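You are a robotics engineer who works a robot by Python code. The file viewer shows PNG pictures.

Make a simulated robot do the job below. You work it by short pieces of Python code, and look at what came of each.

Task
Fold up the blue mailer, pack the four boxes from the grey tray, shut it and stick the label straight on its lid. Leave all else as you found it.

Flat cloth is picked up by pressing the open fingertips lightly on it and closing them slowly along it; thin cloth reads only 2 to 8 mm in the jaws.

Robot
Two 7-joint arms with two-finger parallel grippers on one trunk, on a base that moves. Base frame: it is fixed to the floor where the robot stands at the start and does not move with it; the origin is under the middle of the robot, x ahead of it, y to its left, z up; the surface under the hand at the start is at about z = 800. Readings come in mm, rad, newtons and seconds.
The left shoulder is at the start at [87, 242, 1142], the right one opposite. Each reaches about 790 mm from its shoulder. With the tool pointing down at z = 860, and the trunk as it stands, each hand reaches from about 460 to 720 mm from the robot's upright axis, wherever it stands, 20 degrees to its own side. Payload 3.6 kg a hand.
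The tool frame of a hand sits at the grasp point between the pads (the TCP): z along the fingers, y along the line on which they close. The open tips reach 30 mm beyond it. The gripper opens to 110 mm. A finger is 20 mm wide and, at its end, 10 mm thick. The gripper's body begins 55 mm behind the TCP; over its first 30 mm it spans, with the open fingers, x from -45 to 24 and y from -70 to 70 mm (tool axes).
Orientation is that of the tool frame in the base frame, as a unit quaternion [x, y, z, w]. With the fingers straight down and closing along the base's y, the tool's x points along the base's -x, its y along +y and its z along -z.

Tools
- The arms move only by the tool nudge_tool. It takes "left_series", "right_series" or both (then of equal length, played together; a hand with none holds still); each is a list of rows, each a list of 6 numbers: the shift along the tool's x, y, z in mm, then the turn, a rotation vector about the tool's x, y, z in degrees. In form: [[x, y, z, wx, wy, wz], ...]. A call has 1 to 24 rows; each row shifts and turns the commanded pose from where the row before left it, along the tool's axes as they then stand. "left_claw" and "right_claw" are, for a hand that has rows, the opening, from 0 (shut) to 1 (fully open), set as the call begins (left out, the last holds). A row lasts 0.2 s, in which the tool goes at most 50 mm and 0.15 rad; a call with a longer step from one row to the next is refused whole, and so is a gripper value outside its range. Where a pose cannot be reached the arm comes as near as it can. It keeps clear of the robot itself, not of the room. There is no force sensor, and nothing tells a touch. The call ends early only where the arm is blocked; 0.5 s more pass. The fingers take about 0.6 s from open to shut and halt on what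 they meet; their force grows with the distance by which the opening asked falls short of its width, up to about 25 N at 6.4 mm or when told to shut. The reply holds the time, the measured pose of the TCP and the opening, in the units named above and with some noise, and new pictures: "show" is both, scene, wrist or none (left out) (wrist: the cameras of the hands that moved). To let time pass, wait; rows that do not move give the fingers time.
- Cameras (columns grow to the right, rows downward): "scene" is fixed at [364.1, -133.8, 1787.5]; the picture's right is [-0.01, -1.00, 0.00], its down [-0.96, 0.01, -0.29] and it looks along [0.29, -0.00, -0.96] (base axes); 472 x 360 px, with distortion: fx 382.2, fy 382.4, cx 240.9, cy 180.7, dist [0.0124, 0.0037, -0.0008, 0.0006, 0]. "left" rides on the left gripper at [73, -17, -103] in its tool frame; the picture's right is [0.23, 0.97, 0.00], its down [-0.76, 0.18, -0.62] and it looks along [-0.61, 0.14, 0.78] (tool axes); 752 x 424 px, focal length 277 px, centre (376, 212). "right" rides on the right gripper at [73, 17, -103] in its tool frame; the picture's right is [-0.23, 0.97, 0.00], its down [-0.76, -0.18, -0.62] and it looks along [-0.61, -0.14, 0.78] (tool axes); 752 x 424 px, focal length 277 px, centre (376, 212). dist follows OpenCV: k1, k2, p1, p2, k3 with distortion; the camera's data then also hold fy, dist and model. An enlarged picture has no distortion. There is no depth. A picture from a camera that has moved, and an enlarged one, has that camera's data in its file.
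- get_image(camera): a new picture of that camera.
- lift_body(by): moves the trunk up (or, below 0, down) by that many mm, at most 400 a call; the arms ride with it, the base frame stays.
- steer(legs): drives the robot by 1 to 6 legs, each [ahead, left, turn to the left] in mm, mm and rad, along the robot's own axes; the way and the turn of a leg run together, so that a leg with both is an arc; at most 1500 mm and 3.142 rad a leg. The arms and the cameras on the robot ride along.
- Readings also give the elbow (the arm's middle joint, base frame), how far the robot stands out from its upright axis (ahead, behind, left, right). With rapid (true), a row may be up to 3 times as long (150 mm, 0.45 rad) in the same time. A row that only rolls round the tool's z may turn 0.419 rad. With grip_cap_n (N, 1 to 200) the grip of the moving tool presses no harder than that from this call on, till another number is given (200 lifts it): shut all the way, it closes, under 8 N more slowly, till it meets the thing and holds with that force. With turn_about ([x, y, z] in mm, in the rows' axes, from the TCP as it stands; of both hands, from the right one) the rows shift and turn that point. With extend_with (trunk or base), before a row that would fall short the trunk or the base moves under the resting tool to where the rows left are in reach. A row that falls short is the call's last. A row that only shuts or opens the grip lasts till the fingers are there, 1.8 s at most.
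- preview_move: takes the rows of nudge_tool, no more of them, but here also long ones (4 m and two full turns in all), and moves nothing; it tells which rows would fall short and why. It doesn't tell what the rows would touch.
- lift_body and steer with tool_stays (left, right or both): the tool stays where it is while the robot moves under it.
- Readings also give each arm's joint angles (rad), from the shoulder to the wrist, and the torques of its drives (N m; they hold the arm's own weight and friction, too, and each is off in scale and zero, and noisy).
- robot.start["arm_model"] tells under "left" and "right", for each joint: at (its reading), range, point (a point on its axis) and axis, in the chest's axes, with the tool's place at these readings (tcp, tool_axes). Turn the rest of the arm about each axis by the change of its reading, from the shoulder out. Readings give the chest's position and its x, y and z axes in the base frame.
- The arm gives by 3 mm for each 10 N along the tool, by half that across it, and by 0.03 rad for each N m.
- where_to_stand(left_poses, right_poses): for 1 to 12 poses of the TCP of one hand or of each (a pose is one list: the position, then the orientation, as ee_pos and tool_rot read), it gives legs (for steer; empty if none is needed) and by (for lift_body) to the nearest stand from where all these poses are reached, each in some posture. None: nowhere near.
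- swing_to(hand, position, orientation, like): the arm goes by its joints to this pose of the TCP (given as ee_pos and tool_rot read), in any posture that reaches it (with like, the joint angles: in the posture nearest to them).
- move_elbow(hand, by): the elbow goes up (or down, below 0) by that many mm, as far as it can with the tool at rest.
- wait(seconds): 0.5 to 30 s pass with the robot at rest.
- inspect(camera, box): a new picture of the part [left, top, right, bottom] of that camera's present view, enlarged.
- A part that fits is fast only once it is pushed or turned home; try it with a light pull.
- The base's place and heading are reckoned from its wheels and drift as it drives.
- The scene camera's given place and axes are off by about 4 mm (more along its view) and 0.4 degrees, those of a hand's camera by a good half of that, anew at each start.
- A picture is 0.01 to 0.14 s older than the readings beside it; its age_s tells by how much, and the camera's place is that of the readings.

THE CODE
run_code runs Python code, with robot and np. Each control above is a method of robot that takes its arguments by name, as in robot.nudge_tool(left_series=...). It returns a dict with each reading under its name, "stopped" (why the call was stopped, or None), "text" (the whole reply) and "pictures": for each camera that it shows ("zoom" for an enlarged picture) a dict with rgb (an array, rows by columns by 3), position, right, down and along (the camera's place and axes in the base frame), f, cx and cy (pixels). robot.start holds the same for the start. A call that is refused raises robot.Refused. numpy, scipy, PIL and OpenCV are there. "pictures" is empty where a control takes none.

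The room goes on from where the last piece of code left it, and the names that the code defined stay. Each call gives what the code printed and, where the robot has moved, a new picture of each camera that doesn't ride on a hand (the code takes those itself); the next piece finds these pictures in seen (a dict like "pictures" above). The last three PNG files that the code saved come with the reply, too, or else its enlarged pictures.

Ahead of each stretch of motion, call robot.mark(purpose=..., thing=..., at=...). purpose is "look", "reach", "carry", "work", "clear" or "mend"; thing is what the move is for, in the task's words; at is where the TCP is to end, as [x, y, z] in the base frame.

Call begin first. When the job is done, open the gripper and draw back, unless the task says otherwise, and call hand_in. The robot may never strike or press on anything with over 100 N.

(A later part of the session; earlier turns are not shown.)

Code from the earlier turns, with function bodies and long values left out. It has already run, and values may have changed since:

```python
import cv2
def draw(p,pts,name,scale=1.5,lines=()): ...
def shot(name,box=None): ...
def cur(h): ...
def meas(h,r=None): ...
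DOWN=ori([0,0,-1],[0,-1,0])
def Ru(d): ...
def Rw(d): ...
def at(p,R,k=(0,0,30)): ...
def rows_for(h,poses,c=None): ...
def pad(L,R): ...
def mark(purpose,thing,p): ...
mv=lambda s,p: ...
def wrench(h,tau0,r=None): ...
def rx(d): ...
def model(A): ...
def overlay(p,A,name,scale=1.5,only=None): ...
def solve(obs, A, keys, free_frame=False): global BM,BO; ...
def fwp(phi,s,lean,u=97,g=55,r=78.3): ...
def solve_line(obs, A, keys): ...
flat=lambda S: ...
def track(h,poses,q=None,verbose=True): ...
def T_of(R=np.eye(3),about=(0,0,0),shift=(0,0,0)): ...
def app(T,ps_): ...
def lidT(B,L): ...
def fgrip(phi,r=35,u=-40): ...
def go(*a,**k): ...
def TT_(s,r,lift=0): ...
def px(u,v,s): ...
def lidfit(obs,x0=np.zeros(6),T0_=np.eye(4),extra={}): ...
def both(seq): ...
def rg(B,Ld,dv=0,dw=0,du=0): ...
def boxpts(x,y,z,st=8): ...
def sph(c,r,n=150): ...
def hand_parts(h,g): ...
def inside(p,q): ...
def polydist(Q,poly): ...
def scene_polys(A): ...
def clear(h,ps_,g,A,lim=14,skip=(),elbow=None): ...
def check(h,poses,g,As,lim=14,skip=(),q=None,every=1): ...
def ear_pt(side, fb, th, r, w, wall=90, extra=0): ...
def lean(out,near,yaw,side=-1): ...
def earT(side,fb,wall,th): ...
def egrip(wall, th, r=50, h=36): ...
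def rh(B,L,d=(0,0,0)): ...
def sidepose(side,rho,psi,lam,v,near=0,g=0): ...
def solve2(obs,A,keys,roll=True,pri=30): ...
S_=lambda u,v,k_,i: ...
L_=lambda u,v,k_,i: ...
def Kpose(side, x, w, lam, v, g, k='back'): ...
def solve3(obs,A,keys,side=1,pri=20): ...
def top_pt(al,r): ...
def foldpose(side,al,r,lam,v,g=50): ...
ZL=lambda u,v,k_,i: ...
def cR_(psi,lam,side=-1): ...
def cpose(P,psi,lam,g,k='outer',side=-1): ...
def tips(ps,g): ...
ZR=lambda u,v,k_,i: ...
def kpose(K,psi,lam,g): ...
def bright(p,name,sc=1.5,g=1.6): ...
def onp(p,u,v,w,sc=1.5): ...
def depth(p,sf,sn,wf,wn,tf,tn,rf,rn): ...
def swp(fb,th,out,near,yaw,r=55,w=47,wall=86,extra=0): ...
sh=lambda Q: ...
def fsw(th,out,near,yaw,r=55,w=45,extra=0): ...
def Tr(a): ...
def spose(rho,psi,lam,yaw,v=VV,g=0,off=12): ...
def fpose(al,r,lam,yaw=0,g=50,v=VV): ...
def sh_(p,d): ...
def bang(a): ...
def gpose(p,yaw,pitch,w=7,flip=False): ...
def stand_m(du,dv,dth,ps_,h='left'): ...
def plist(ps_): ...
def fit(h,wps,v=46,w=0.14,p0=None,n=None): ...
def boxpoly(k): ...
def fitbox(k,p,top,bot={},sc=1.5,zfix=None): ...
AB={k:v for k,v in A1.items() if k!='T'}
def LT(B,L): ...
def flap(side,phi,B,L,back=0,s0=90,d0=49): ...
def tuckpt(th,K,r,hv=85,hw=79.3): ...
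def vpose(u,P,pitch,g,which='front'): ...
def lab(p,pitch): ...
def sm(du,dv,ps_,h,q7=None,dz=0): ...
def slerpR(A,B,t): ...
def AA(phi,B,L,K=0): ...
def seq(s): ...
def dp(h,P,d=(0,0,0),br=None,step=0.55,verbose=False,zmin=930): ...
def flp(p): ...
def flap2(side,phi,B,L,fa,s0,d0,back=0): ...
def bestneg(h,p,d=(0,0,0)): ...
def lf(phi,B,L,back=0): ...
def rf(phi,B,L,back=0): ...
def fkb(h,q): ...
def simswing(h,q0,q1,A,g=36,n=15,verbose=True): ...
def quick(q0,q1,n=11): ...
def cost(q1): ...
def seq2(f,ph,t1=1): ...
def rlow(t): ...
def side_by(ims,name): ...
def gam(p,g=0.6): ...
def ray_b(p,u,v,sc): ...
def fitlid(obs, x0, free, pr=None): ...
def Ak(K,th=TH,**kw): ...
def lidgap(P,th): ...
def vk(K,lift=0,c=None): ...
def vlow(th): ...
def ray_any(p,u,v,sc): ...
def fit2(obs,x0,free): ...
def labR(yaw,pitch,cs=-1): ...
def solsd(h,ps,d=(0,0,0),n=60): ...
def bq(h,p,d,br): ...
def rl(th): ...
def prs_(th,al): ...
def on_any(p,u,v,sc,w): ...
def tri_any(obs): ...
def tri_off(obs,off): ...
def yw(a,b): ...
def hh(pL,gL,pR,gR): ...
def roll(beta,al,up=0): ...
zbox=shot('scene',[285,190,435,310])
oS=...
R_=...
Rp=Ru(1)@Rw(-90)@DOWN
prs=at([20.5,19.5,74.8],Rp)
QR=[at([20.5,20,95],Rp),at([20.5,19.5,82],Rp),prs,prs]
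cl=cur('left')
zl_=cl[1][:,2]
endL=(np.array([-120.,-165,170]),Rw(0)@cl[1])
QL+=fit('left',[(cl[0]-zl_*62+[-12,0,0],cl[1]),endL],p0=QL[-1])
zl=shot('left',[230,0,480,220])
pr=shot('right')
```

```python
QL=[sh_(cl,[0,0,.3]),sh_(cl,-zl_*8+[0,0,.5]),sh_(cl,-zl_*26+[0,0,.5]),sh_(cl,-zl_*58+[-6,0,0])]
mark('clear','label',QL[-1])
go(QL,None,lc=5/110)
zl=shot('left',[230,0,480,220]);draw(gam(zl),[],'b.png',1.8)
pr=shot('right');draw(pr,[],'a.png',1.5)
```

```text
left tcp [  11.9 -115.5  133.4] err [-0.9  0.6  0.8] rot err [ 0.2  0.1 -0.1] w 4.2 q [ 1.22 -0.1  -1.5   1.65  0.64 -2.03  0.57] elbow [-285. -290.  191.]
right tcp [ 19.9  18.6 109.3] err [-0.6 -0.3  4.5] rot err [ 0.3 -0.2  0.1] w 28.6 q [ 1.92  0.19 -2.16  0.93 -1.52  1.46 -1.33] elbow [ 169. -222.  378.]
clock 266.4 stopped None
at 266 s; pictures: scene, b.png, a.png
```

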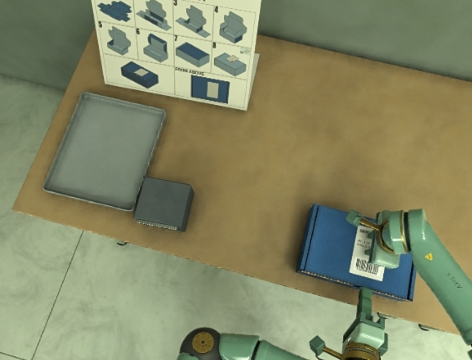

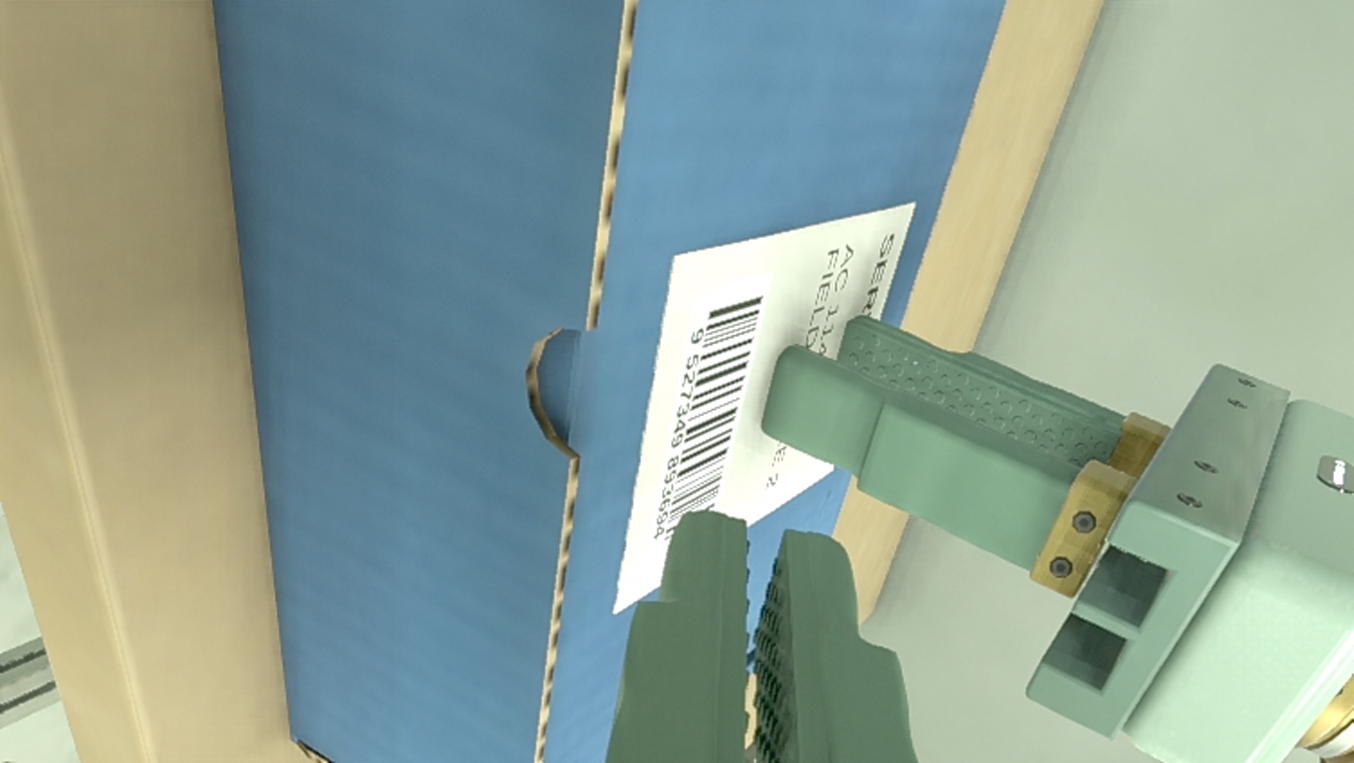

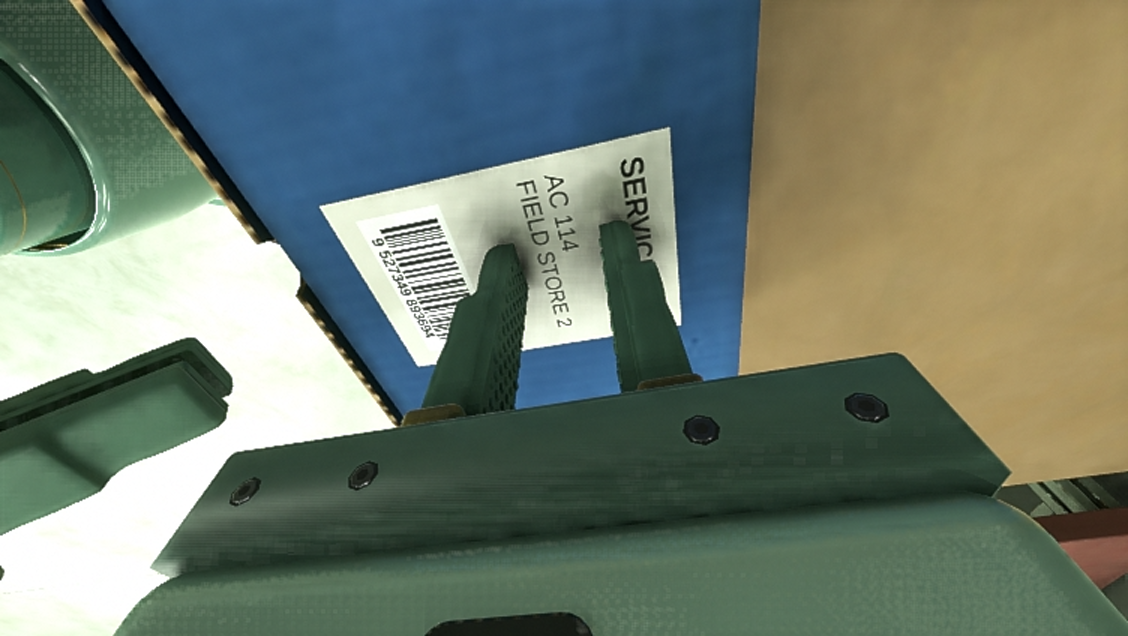

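```python
cl=cur('left');endL=(np.array([-150.,-170,200]),cl[1])
QL=fit('left',[(cl[0]+[-35,-28,18],cl[1]),endL],n=7)
p2=at([20.5,-20.5,74.0],Rp)
QR=[at([20.5,19.5,86],Rp),at([20.5,8,94],Rp),at([20.5,-14,93],Rp),at([20.5,-20.5,84],Rp),at([20.5,-20.5,77],Rp),p2,p2,p2]
QL,QR=pad(QL,QR);print([hh(a,110,b,28) for a,b in zip(QL,QR)],[clear('left',p,110,AB,25) for p in [cl]+QL])
t_=robot.preview_move(left_series=rows_for('left',QL)[0],right_series=rows_for('right',QR)[0])['text'];print(t_)
if 'every row' in t_:
    mark('work','label',p2)
    go(QL,QR,lc=1)
    print(tips(meas('right'),28))
    pr=shot('right');draw(pr,[],'a.png',1.5);pl=shot('left');draw(gam(pl),[],'b.png',1.5)
```

```text
[25, 31, 36, 62, 81, 97, 106, 106] [[], [], [], [], [], [], [], [], []]
every row is in reach
left tcp [-151.2 -170.6  199.1] err [-1.2 -0.6 -0.9] rot err [-0.  -0.1  0.2] w 110.0 q [ 1.06  0.32 -1.2   2.35  0.89 -2.43  0.54] elbow [-416. -320.  161.]
right tcp [ 21.8 -22.4 109. ] err [ 1.3 -1.4  5. ] rot err [0.3 0.  0.2] w 28.6 q [ 1.98  0.3  -2.16  1.23 -1.57  1.37 -1.12] elbow [ 203. -228.  400.]
clock 268.8 stopped None
[[21.8, -7.7, 79.3], [21.9, -35.7, 78.7]]
at 269 s; pictures: scene, a.png, b.png
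```

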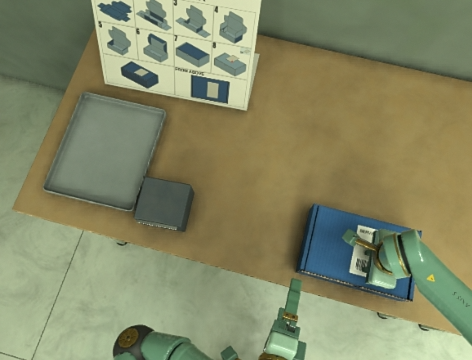

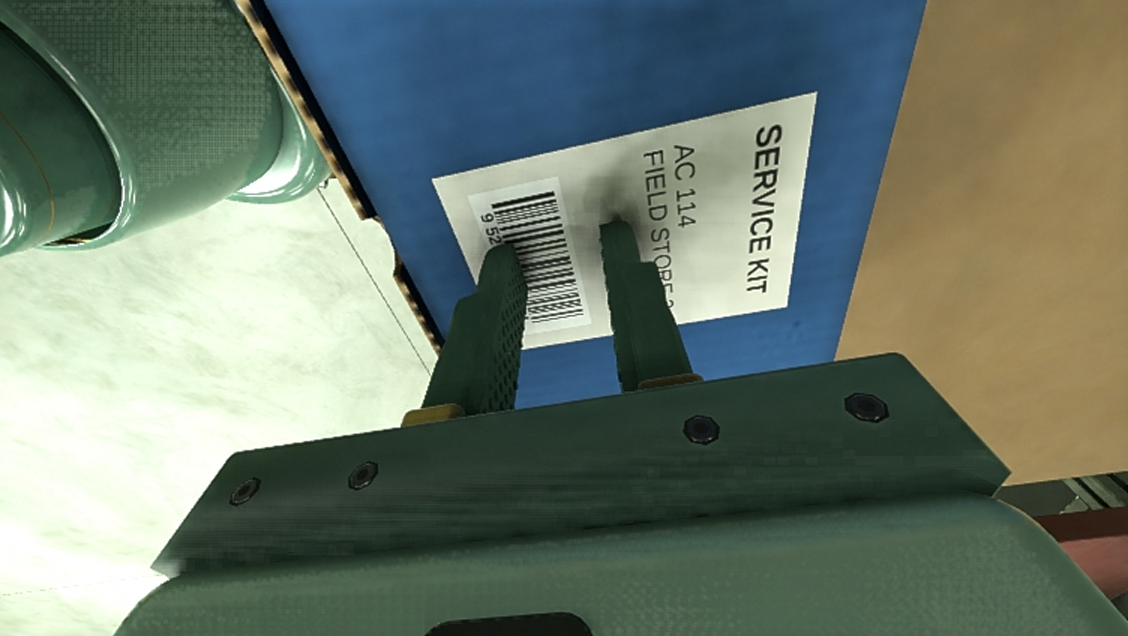

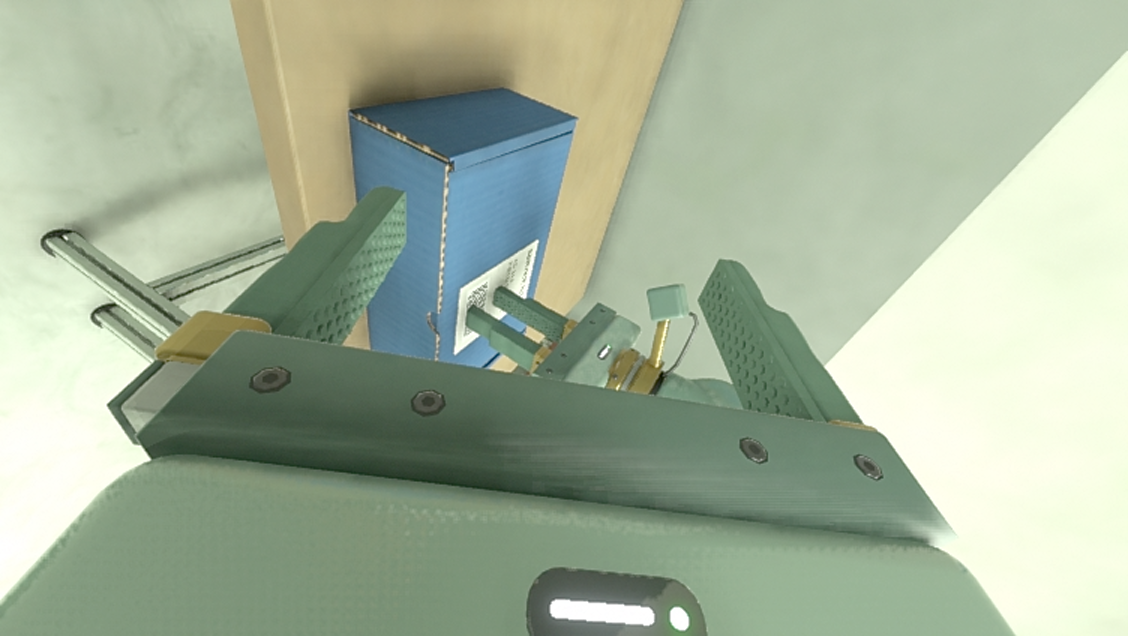

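```python
p3=at([20.5,41,75.3],Rp)
go(None,[at([20.5,-20.5,84],Rp),at([20.5,-12,94],Rp)],quiet=True)
mark('work','label',p3)
go(None,[at([20.5,22,97],Rp),at([20.5,39,91],Rp),at([20.5,41,82],Rp),p3,p3,p3],rc=0.0)
print(tips(meas('right'),0))
pr=shot('right');draw(pr,[],'a.png',1.5)
```

```text
left tcp [-150.6 -170.4  200.1] err [-0.6 -0.4  0.1] rot err [-0.  -0.1  0.2] w 110.0 q [ 1.06  0.32 -1.2   2.35  0.89 -2.43  0.54] elbow [-416. -320.  161.]
right tcp [ 20.4  41.1 110. ] err [-0.1  0.6  4.7] rot err [ 0.1 -0.1  0.1] w 0.0 q [ 1.86  0.11 -2.15  0.69 -1.51  1.53 -1.48] elbow [ 140. -218.  360.]
clock 270.8 stopped None
[[20.4, 41.6, 80.0], [20.4, 41.6, 80.0]]
at 271 s; pictures: scene, a.png
```

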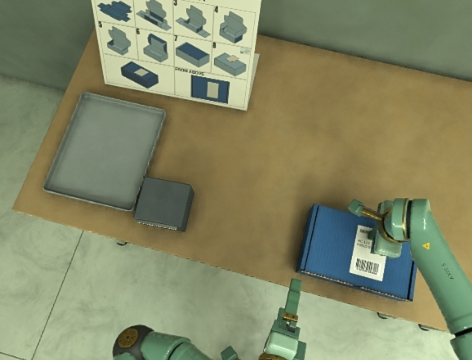

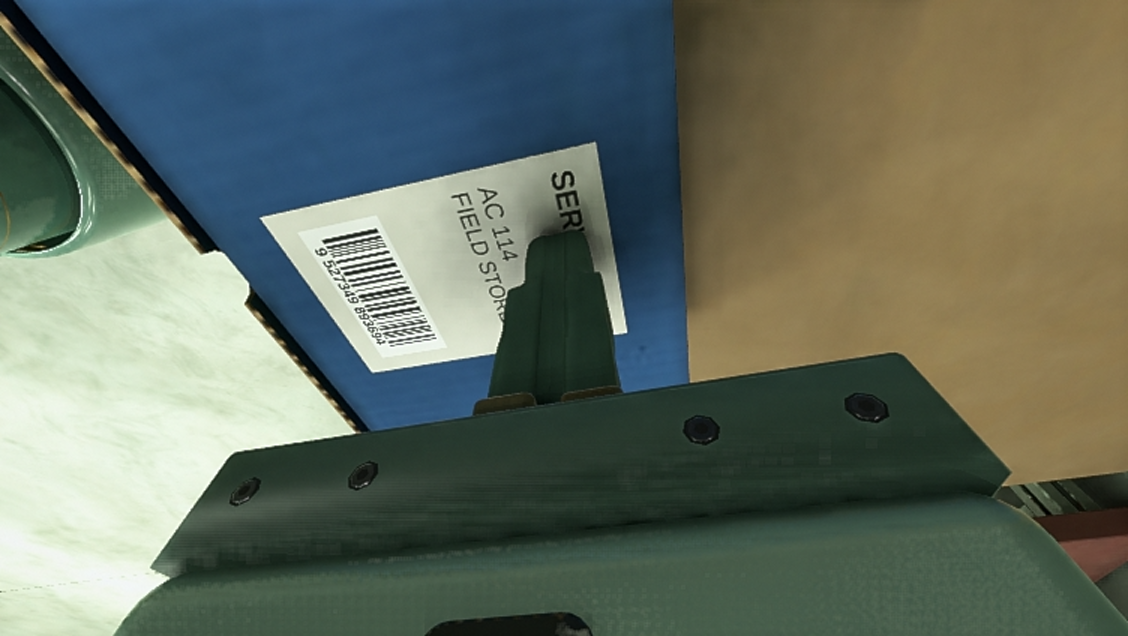

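```python
endR=(np.array([190.,-130,260]),Rp)
mark('clear','label',endR)
go(None,[at([20.5,41,86],Rp),at([23,38,112],Rp)],quiet=True)
Q=fit('right',[(np.array([70.,-5,205]),Rp),endR])
t_=robot.preview_move(right_series=rows_for('right',Q)[0])['text'];print(t_)
if 'every row' in t_: go(None,Q,rc=1)
zbox=shot('scene',[285,190,435,310]);draw(zbox,[],'a.png',2.4)
zl=shot('left',[210,40,420,260]);draw(gam(zl),[],'b.png',1.9)
ps=shot('scene');draw(ps,[],'c.png',2.4)
```

```text
every row is in reach
left tcp [-151.2 -170.1  199.4] err [-1.2 -0.1 -0.6] rot err [-0.  -0.1  0.2] w 110.0 q [ 1.06  0.32 -1.2   2.36  0.89 -2.44  0.54] elbow [-416. -321.  160.]
right tcp [ 190.6 -130.5  261.3] err [ 0.6 -0.5  1.3] rot err [ 0.2 -0.2  0.1] w 110.1 q [ 2.48  0.93 -2.19  1.83 -1.73  1.75 -1.31] elbow [ 378. -355.  468.]
clock 273.5 stopped None
at 273 s; pictures: scene, a.png, b.png, c.png
```

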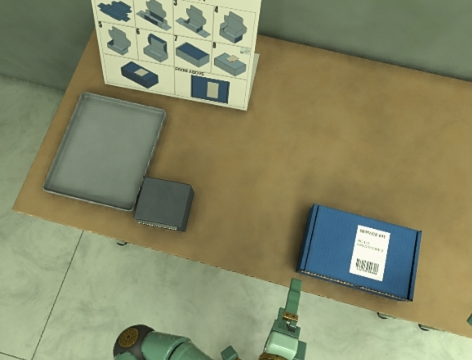

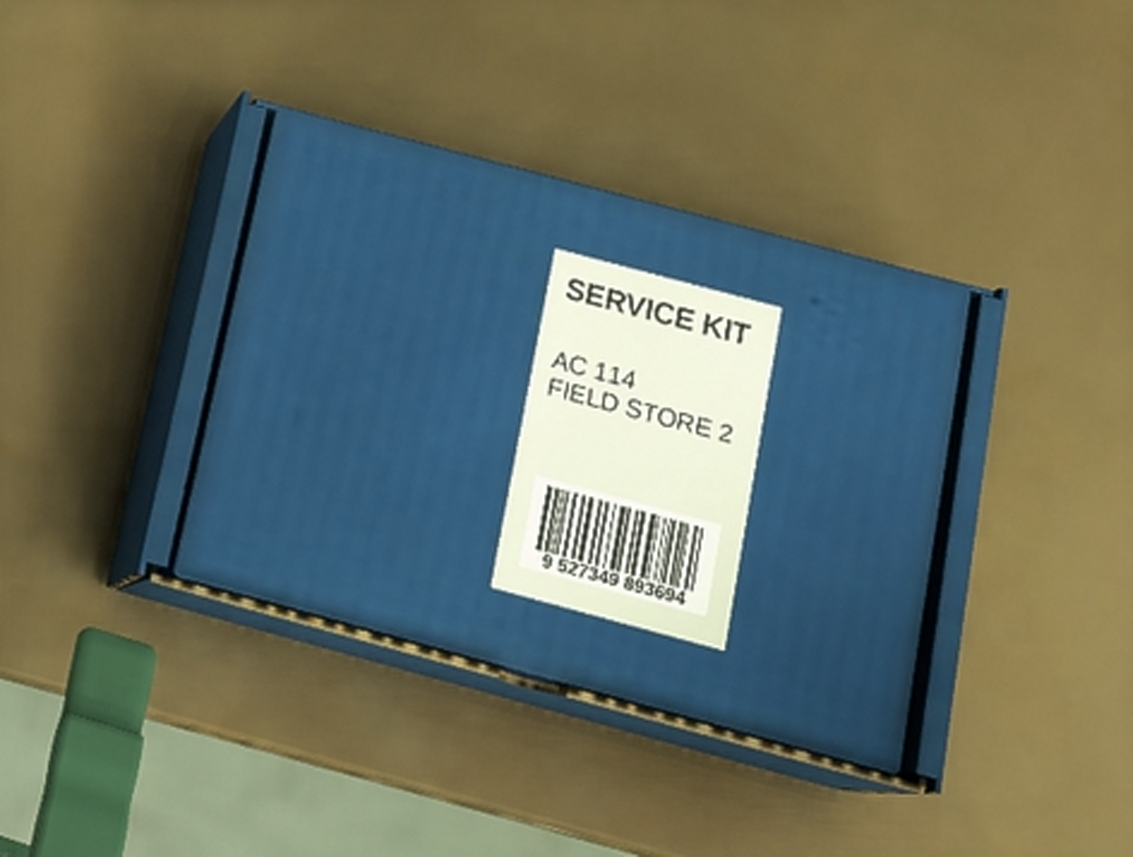

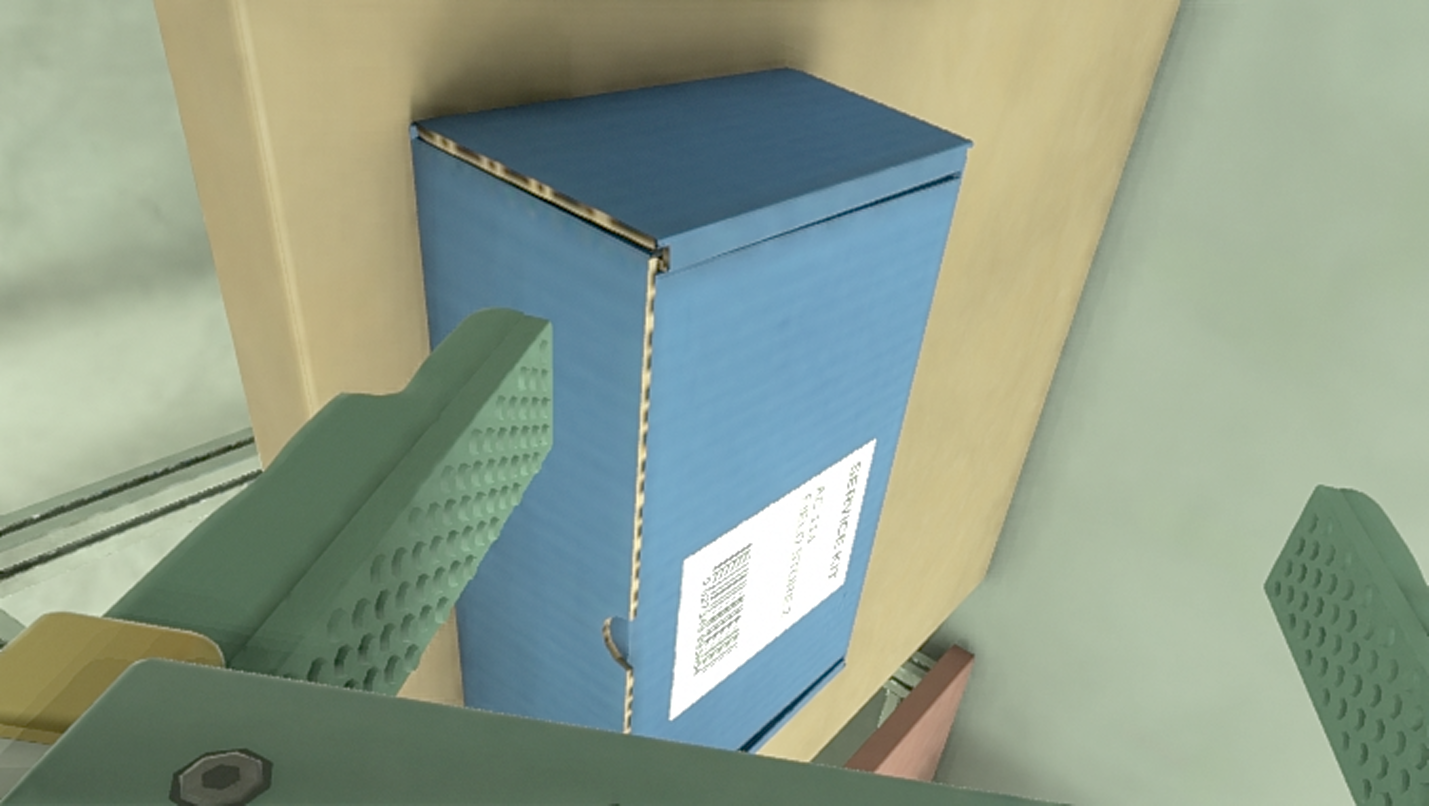

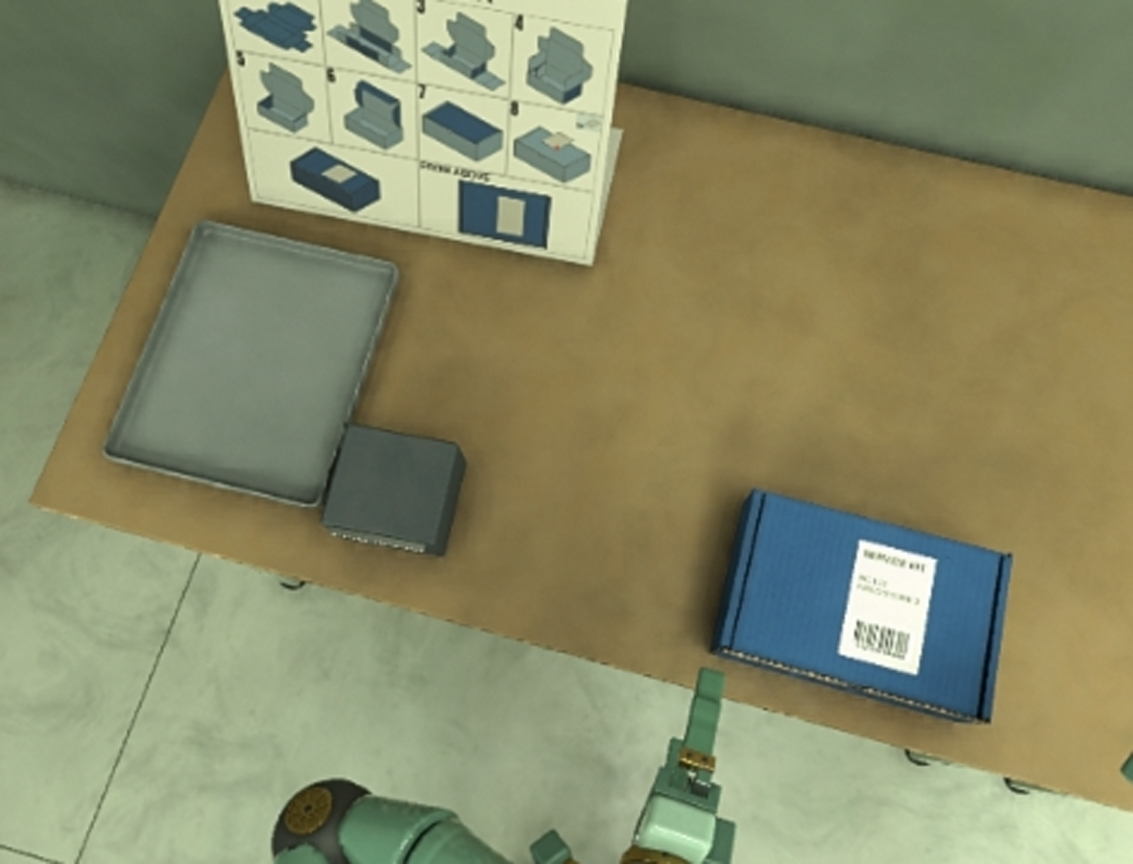

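```python
zb0=zbox
r_=robot.wait(seconds=3)
zbox=shot('scene',[285,190,435,310]);zl2=shot('left',[210,40,420,260])
P=np.array([on_any(zbox,u,v,2.4,w) for u,v,w in [(555,249,80.6),(782,307,80.6),(724,650,78.6),(491,587,78.6)]]);print(P.round(1),'centre',P.mean(0).round(1),'far',yw(P[0],P[1]),'near',yw(P[3],P[2]),'axis',round(yw((P[2]+P[3])/2,(P[0]+P[1])/2)-90,2))
d_=lambda a,b:np.abs(cv2.GaussianBlur(np.asarray(a['rgb']).astype(np.float32),(5,5),0)-cv2.GaussianBlur(np.asarray(b['rgb']).astype(np.float32),(5,5),0)).max(2)
print('changed px after the wait',(d_(zb0,zbox)>25).sum(),(d_(zl,zl2)>40).sum())
s0=robot.start['pictures']['scene'];ps=shot('scene')
side_by([cv2.resize(np.asarray(s0['rgb']),None,fx=1.6,fy=1.6),cv2.resize(np.asarray(ps['rgb']),None,fx=1.6,fy=1.6)],'a.png')
print(clear('left',meas('left'),110,AB,110),clear('right',meas('right'),110,AB,110))
```

```text
[[-18.3  56.5  80.6]
 [ 58.   56.9  80.6]
 [ 57.2 -57.6  78.6]
 [-18.6 -57.7  78.6]] centre [19.6 -0.5 79.6] far 0.28 near 0.02 axis -0.26
changed px after the wait 310 452
['f-/F:104', 'f-/L:109', 'f-/fel:105', 'f-/Sl:103', 'f-/tl:107', 'f-/Il:108'] []
at 276 s; pictures: scene, a.png
```

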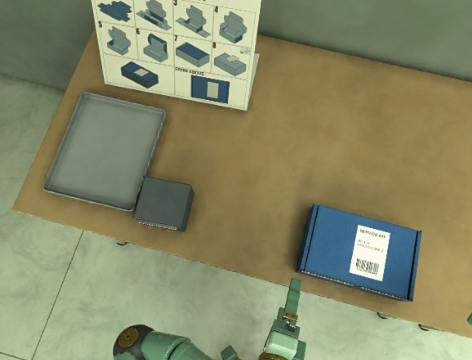

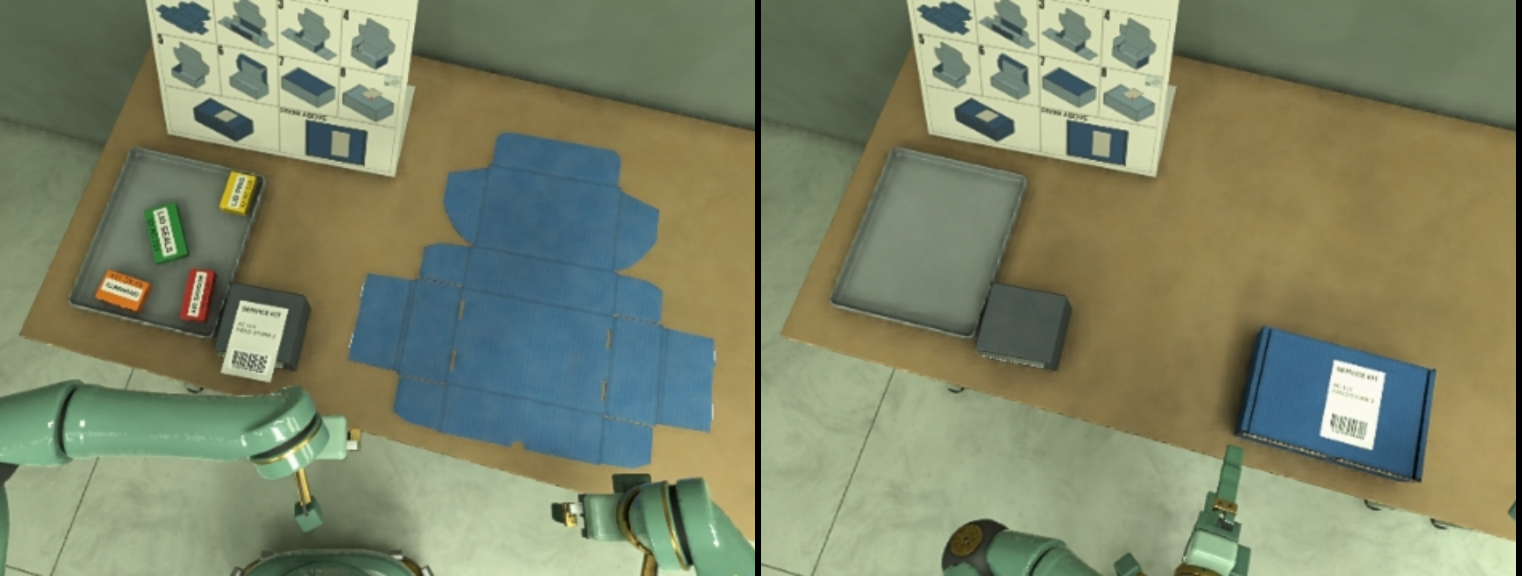

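```python
def mk(a,b,t):
    im=np.asarray(b['rgb']).copy();im[d_(a,b)>t]=(255,0,0);return im
side_by([cv2.resize(mk(zb0,zbox,25),None,fx=1.4,fy=1.4),mk(zl,zl2,40)],'a.png')
draw(gam(zl2),[],'b.png',1.9)
```

```text
at 276 s; pictures: a.png, b.png
```

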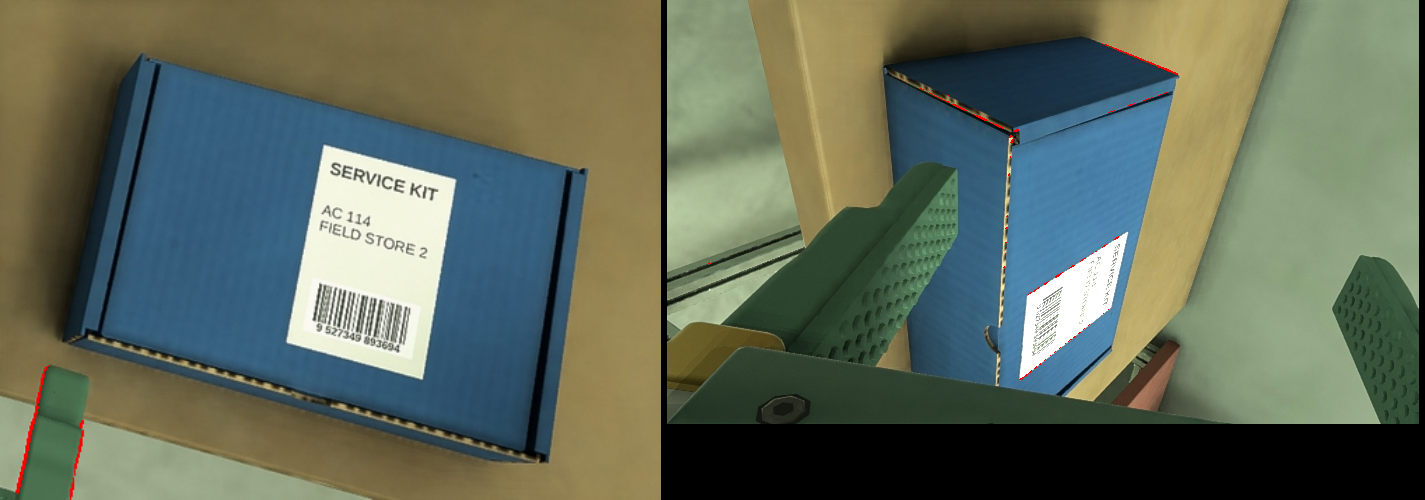

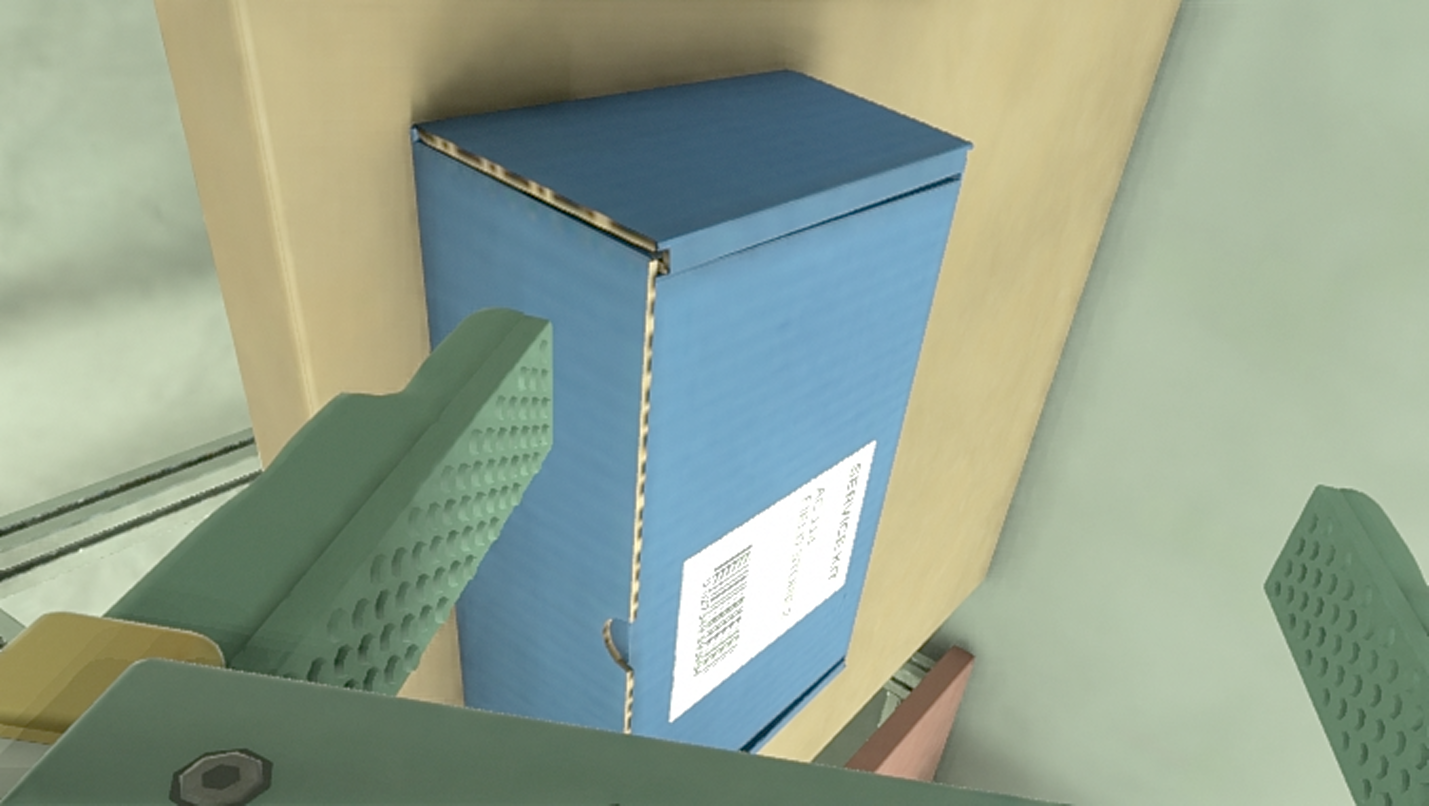

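Request:
hand_in()

```text
Handed in.
```

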